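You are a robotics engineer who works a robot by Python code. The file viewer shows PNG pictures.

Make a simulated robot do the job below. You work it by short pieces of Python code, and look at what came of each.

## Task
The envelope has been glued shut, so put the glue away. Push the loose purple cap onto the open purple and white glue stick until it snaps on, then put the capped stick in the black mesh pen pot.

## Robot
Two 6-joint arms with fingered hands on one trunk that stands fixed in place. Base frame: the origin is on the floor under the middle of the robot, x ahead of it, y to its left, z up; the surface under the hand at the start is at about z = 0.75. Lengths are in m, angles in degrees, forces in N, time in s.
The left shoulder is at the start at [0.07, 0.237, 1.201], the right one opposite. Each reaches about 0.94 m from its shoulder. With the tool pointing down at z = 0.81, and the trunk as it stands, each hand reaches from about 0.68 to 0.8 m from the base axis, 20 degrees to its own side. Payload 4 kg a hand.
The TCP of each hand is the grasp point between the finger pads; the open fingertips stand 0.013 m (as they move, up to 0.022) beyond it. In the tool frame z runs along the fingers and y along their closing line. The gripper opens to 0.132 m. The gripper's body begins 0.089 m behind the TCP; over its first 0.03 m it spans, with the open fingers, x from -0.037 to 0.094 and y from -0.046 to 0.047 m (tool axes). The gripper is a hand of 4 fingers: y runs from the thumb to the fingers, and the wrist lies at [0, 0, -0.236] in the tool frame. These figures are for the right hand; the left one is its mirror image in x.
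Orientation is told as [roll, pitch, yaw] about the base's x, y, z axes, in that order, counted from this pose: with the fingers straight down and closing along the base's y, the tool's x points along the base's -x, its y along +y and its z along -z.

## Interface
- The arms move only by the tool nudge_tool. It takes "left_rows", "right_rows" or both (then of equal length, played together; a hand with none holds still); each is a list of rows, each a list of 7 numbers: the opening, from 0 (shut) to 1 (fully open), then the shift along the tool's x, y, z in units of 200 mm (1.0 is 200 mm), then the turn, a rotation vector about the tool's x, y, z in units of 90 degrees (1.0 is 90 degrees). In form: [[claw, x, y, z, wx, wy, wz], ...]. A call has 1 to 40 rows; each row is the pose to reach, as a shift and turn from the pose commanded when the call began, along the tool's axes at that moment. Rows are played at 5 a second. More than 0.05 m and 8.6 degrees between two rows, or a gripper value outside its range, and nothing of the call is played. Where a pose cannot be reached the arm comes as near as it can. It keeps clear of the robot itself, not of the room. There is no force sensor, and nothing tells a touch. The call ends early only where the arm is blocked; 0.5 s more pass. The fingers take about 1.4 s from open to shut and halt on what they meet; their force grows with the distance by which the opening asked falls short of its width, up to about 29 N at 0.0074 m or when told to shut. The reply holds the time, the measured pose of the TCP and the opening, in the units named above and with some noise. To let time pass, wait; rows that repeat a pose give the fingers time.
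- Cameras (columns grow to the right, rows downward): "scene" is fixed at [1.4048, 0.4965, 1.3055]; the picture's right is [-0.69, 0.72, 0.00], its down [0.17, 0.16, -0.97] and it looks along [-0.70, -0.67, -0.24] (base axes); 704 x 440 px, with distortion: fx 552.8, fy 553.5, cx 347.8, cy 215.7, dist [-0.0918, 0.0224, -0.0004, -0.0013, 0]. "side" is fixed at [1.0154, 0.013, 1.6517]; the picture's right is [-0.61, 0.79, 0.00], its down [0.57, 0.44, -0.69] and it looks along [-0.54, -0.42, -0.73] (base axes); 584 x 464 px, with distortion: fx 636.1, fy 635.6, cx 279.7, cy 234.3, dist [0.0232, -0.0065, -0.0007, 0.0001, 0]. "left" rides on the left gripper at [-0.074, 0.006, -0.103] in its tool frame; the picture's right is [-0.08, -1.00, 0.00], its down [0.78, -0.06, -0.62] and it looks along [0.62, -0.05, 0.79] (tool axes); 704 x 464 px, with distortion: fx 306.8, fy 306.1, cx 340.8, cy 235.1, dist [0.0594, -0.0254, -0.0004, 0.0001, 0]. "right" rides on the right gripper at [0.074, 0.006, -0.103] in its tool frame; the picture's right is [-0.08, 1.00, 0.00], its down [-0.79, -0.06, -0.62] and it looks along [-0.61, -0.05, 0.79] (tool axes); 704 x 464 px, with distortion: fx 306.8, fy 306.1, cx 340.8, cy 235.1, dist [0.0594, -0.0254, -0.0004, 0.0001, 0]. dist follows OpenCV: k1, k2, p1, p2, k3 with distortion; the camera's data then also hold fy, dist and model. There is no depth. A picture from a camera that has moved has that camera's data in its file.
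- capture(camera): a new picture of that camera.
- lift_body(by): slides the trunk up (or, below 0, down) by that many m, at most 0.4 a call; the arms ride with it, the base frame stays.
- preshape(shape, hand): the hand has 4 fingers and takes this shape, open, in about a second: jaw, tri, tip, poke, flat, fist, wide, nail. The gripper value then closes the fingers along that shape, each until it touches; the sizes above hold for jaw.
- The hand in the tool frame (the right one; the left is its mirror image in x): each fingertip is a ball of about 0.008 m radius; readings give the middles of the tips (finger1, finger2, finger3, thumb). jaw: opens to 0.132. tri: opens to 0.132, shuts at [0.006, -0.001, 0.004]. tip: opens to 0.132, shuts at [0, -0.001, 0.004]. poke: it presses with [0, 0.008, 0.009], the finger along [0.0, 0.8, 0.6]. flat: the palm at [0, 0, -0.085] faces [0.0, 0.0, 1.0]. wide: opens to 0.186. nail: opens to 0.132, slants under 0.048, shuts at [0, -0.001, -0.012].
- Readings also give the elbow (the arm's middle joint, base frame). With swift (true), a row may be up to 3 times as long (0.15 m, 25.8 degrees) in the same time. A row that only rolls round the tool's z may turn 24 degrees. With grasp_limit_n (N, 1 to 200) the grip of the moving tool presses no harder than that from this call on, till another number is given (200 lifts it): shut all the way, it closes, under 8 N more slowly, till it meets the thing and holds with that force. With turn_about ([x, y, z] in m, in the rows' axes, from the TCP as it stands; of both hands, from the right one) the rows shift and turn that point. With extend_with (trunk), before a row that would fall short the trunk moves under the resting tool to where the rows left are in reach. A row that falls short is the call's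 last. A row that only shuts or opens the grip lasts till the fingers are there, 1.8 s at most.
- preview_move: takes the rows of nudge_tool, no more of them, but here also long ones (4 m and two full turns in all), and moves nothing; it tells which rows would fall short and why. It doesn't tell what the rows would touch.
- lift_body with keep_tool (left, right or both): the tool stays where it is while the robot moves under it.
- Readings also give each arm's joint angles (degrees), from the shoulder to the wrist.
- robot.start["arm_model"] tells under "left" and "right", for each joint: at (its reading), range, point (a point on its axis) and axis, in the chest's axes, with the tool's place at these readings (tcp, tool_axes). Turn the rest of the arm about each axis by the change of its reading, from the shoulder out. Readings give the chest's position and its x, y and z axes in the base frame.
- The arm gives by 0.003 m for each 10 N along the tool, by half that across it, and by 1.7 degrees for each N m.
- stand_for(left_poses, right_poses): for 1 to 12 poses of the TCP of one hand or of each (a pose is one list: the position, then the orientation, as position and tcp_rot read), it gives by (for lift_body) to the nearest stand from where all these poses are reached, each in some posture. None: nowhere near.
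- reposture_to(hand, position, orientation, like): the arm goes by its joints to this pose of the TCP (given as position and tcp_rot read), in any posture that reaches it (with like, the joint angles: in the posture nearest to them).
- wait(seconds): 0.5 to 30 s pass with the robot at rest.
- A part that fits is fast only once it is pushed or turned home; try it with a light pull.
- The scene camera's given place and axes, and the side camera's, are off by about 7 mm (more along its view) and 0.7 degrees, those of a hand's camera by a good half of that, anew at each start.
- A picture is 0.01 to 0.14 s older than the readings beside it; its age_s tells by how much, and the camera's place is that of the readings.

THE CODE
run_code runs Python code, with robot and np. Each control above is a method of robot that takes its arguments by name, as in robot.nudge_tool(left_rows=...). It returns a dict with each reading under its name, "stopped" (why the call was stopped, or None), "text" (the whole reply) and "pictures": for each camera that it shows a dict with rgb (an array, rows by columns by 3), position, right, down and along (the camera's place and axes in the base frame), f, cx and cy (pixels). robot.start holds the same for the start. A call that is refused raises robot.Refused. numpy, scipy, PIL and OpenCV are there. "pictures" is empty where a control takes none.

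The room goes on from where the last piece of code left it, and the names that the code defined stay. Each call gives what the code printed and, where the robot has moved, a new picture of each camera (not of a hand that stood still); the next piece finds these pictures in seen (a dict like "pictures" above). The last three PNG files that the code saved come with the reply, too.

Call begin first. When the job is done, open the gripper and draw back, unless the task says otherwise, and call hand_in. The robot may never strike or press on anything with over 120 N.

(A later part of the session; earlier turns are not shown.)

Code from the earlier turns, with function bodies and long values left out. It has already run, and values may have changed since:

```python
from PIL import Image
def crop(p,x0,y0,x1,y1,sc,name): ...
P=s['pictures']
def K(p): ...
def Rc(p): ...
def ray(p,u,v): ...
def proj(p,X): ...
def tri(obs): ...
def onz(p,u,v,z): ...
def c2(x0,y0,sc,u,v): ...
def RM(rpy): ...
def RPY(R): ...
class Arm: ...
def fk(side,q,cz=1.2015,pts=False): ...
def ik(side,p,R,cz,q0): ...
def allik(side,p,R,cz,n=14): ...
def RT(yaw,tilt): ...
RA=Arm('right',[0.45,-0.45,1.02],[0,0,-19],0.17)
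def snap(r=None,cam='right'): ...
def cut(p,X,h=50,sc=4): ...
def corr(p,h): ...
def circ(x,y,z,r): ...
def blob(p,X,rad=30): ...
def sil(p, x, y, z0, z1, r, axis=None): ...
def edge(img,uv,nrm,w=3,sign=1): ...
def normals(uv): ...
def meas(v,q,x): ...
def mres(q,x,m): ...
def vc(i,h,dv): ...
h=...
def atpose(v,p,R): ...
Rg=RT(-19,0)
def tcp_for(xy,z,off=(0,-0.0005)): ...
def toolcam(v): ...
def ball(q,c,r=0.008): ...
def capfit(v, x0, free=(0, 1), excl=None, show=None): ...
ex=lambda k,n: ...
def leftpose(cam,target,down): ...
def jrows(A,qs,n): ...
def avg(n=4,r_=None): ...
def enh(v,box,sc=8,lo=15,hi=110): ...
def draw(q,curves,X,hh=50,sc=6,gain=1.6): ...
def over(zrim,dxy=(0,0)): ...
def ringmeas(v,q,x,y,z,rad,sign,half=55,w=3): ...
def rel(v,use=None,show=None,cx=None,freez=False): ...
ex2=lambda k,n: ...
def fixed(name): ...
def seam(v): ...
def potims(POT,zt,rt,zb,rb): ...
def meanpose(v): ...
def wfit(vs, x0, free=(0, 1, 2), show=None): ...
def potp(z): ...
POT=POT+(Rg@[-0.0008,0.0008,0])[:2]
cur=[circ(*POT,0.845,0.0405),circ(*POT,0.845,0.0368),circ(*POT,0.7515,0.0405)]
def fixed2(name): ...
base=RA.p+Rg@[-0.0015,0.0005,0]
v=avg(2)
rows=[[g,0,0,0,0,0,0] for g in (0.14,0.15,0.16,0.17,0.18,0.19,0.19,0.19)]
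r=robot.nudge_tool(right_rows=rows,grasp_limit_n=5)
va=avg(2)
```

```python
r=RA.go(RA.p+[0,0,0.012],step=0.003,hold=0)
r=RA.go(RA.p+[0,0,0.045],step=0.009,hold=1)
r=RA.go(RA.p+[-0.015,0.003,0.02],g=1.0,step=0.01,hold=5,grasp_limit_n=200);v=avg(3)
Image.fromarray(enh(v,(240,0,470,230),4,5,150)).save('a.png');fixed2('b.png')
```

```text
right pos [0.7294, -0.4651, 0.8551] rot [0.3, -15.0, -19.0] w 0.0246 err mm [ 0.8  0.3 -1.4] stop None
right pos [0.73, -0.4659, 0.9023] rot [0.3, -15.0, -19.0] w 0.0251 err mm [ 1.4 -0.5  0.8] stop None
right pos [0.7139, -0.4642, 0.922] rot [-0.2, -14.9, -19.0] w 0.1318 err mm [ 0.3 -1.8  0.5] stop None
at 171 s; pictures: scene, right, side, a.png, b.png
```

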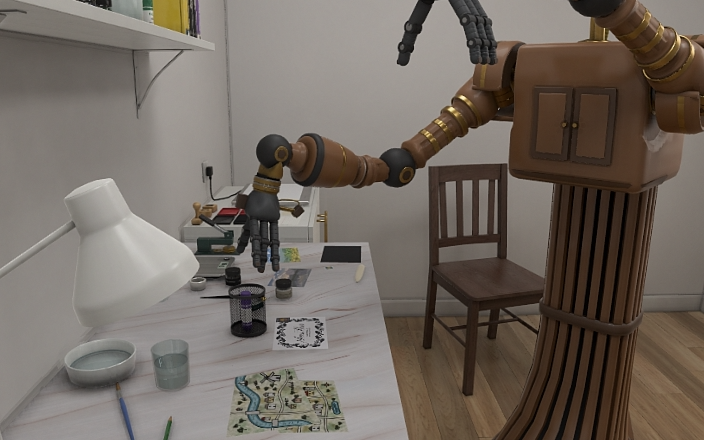

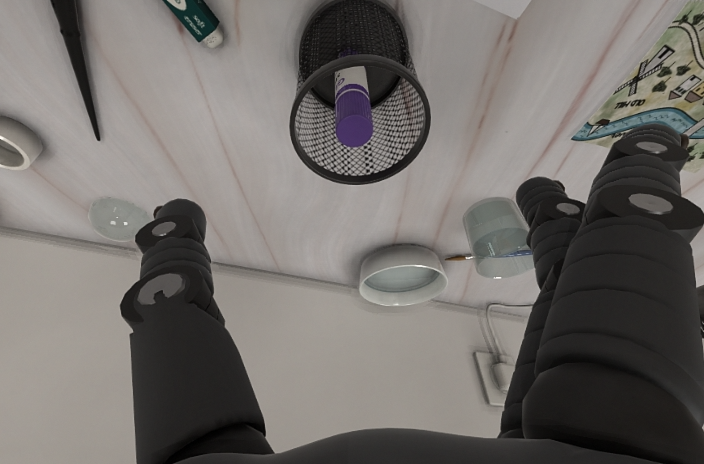

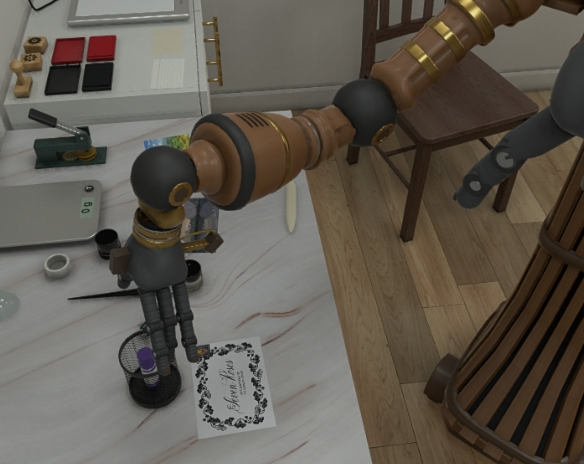

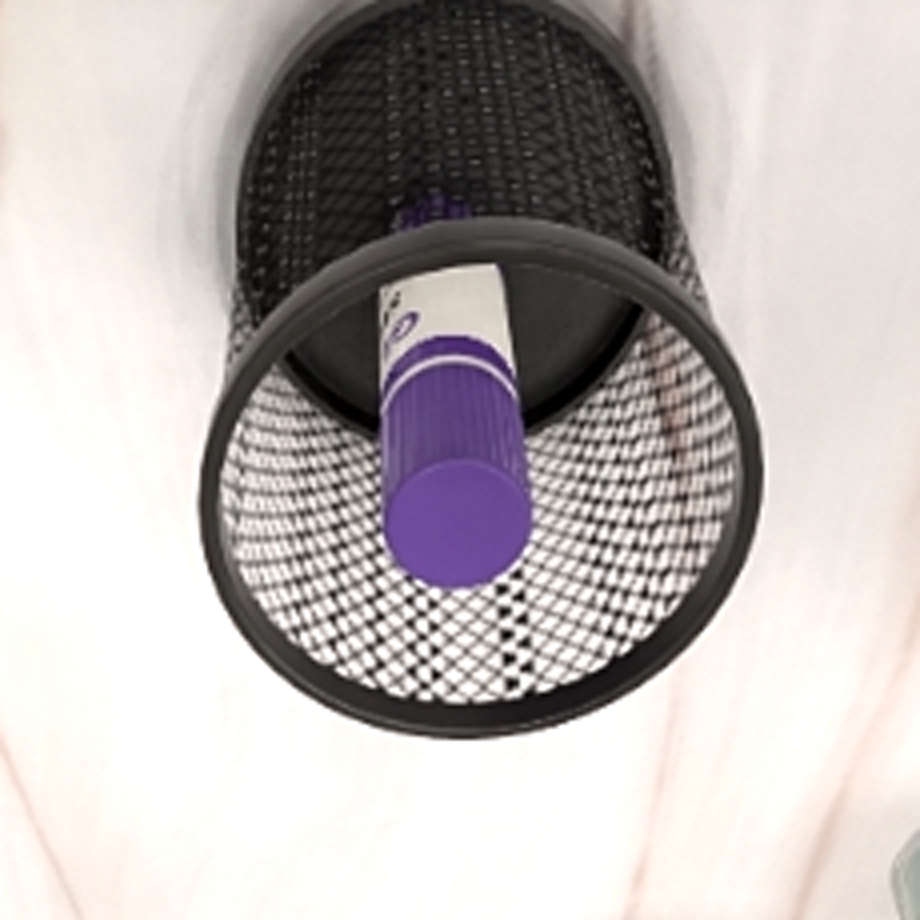

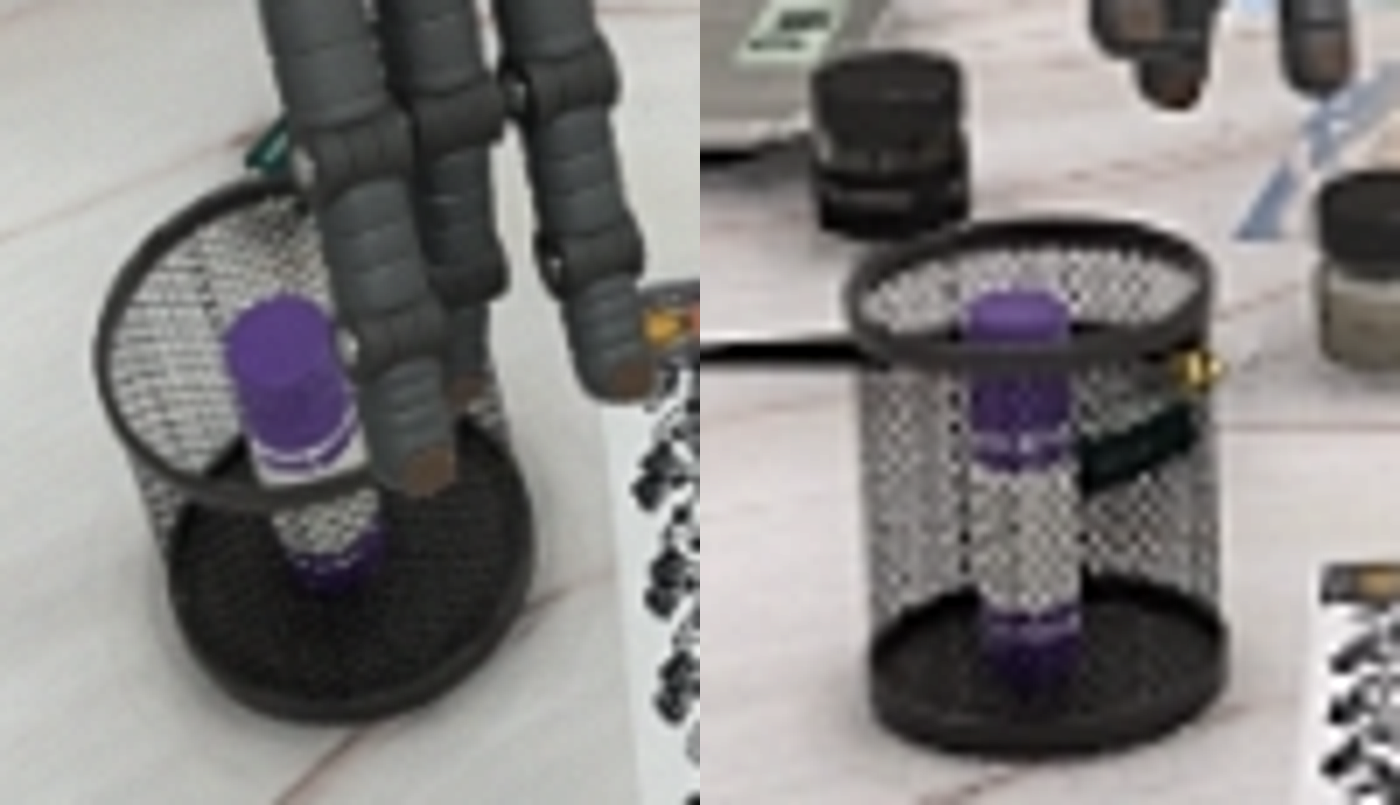

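```python
tgt=[0.58,-0.40,1.0];print(RA.prev(tgt))
r=RA.go(tgt,step=0.02,hold=1)
robot.wait(seconds=2)
a=robot.capture(camera='side')['pictures']['side']['rgb'];b=robot.capture(camera='scene')['pictures']['scene']['rgb']
Image.fromarray(np.hstack([P['side']['rgb'][100:,:380],a[100:,:380]])).resize((1520,728),Image.BICUBIC).save('a.png')
Image.fromarray(np.hstack([P['scene']['rgb'][170:,:410],b[170:,:410]])).resize((1640,540),Image.BICUBIC).save('b.png')
```

```text
every row is in reach
right fingertips at the last pose, as now bent (base frame): [[0.589, -0.302, 1.0], [0.606, -0.33, 0.995], [0.632, -0.31, 1.017], [0.557, -0.472, 0.996]]
right pos [0.5791, -0.401, 0.9986] rot [0.2, -15.6, -19.1] w 0.1318 err mm [-0.9 -1.  -1.4] stop None
at 175 s; pictures: scene, right, side, a.png, b.png
```

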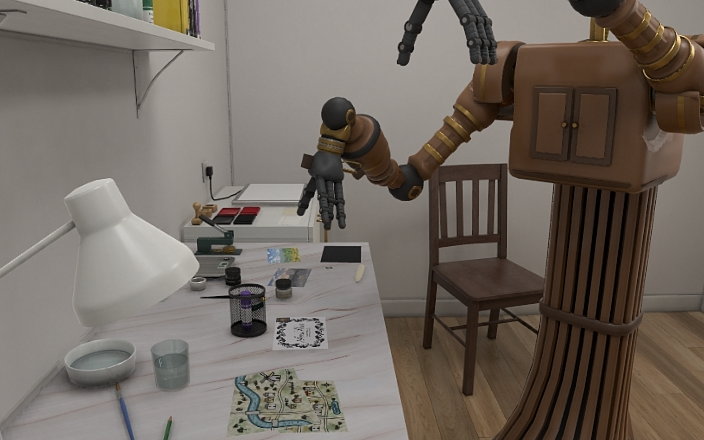

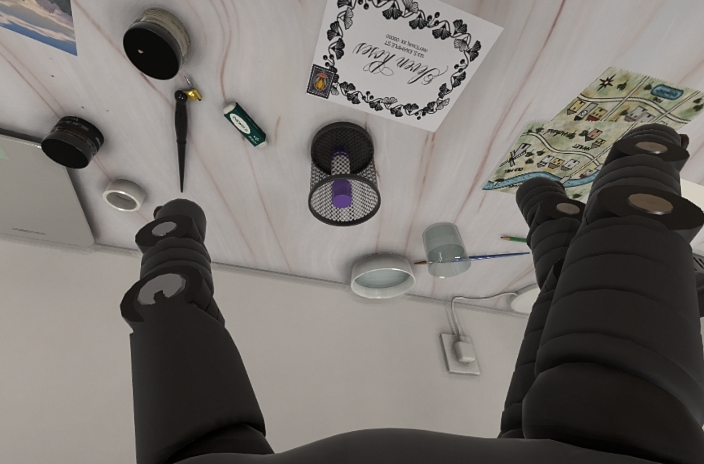

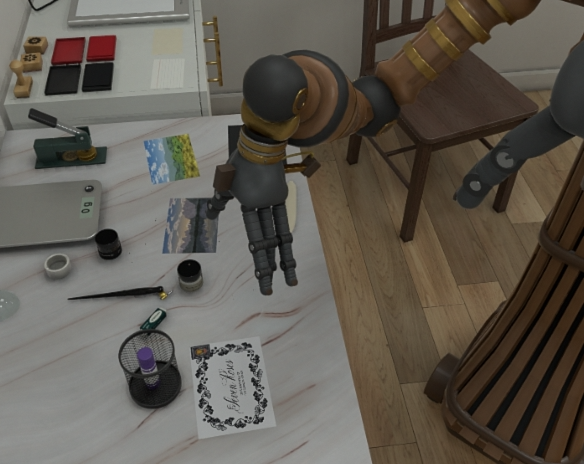

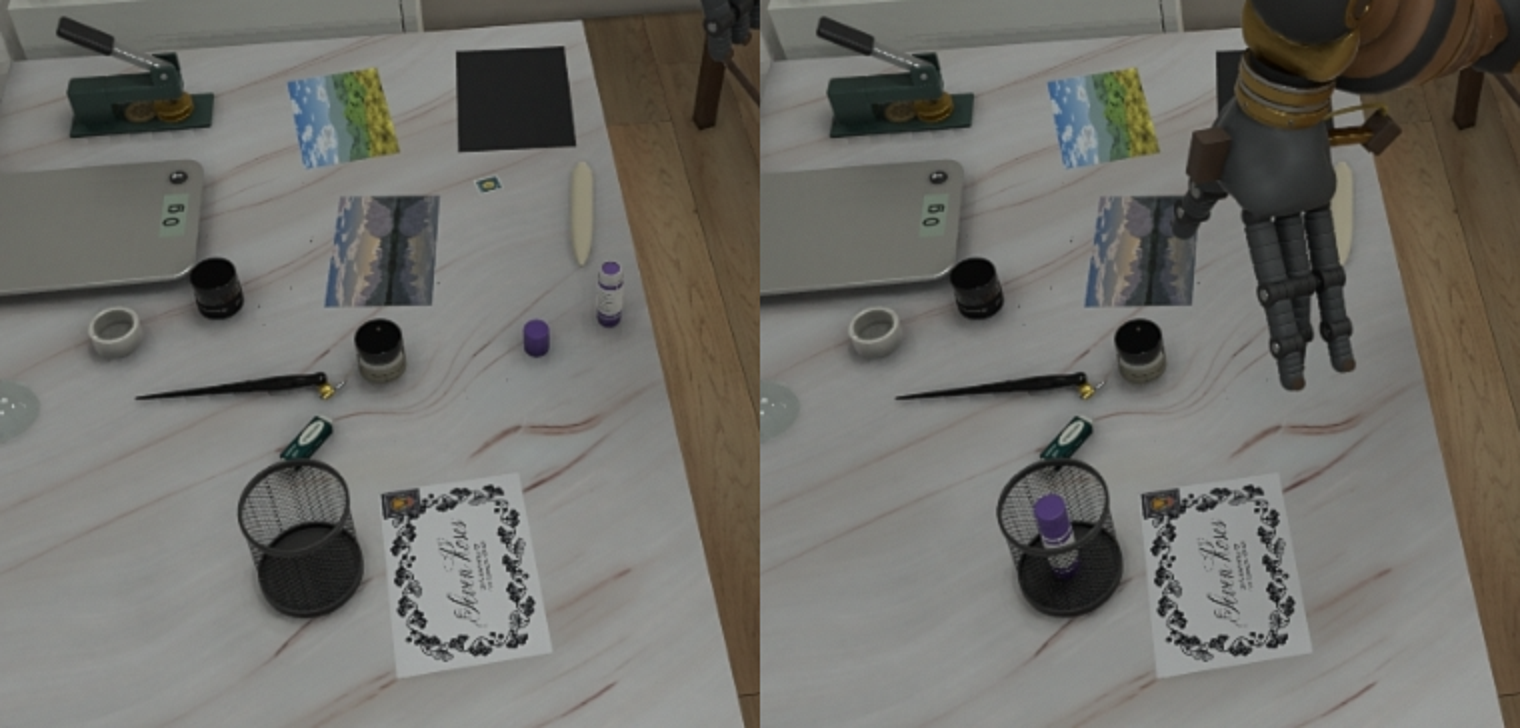

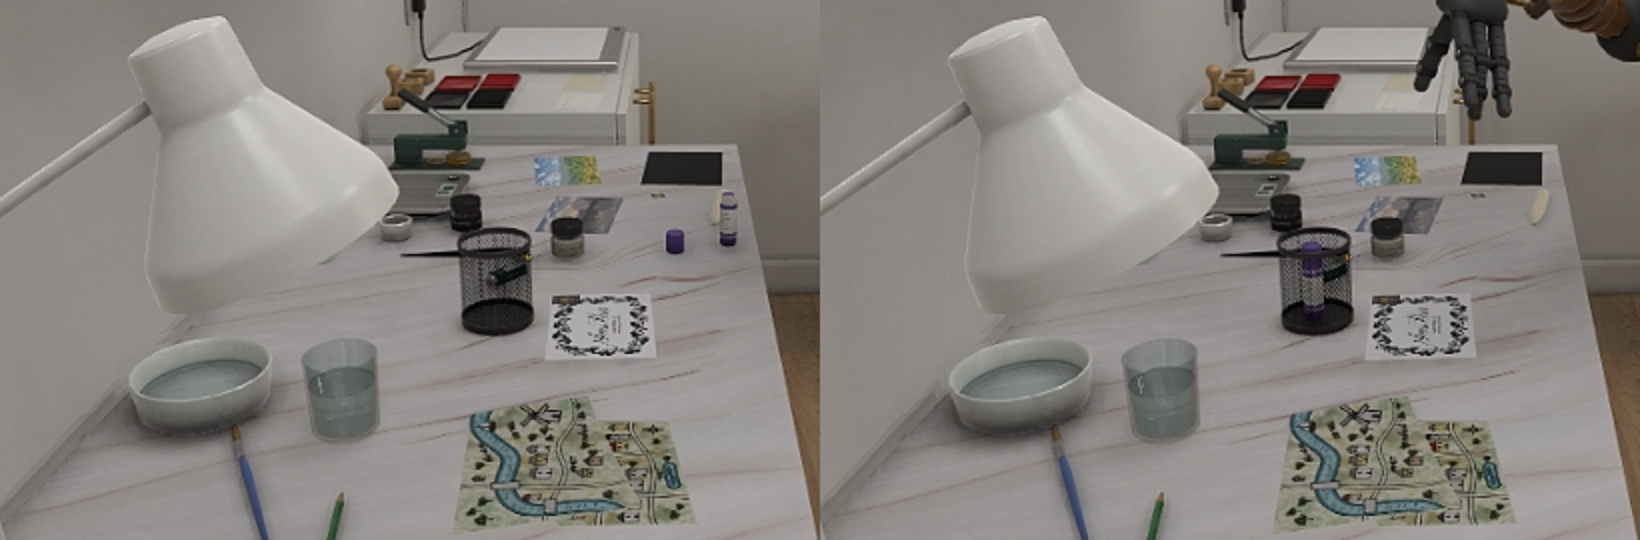

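Request:
hand_in()

```text
Handed in.
```

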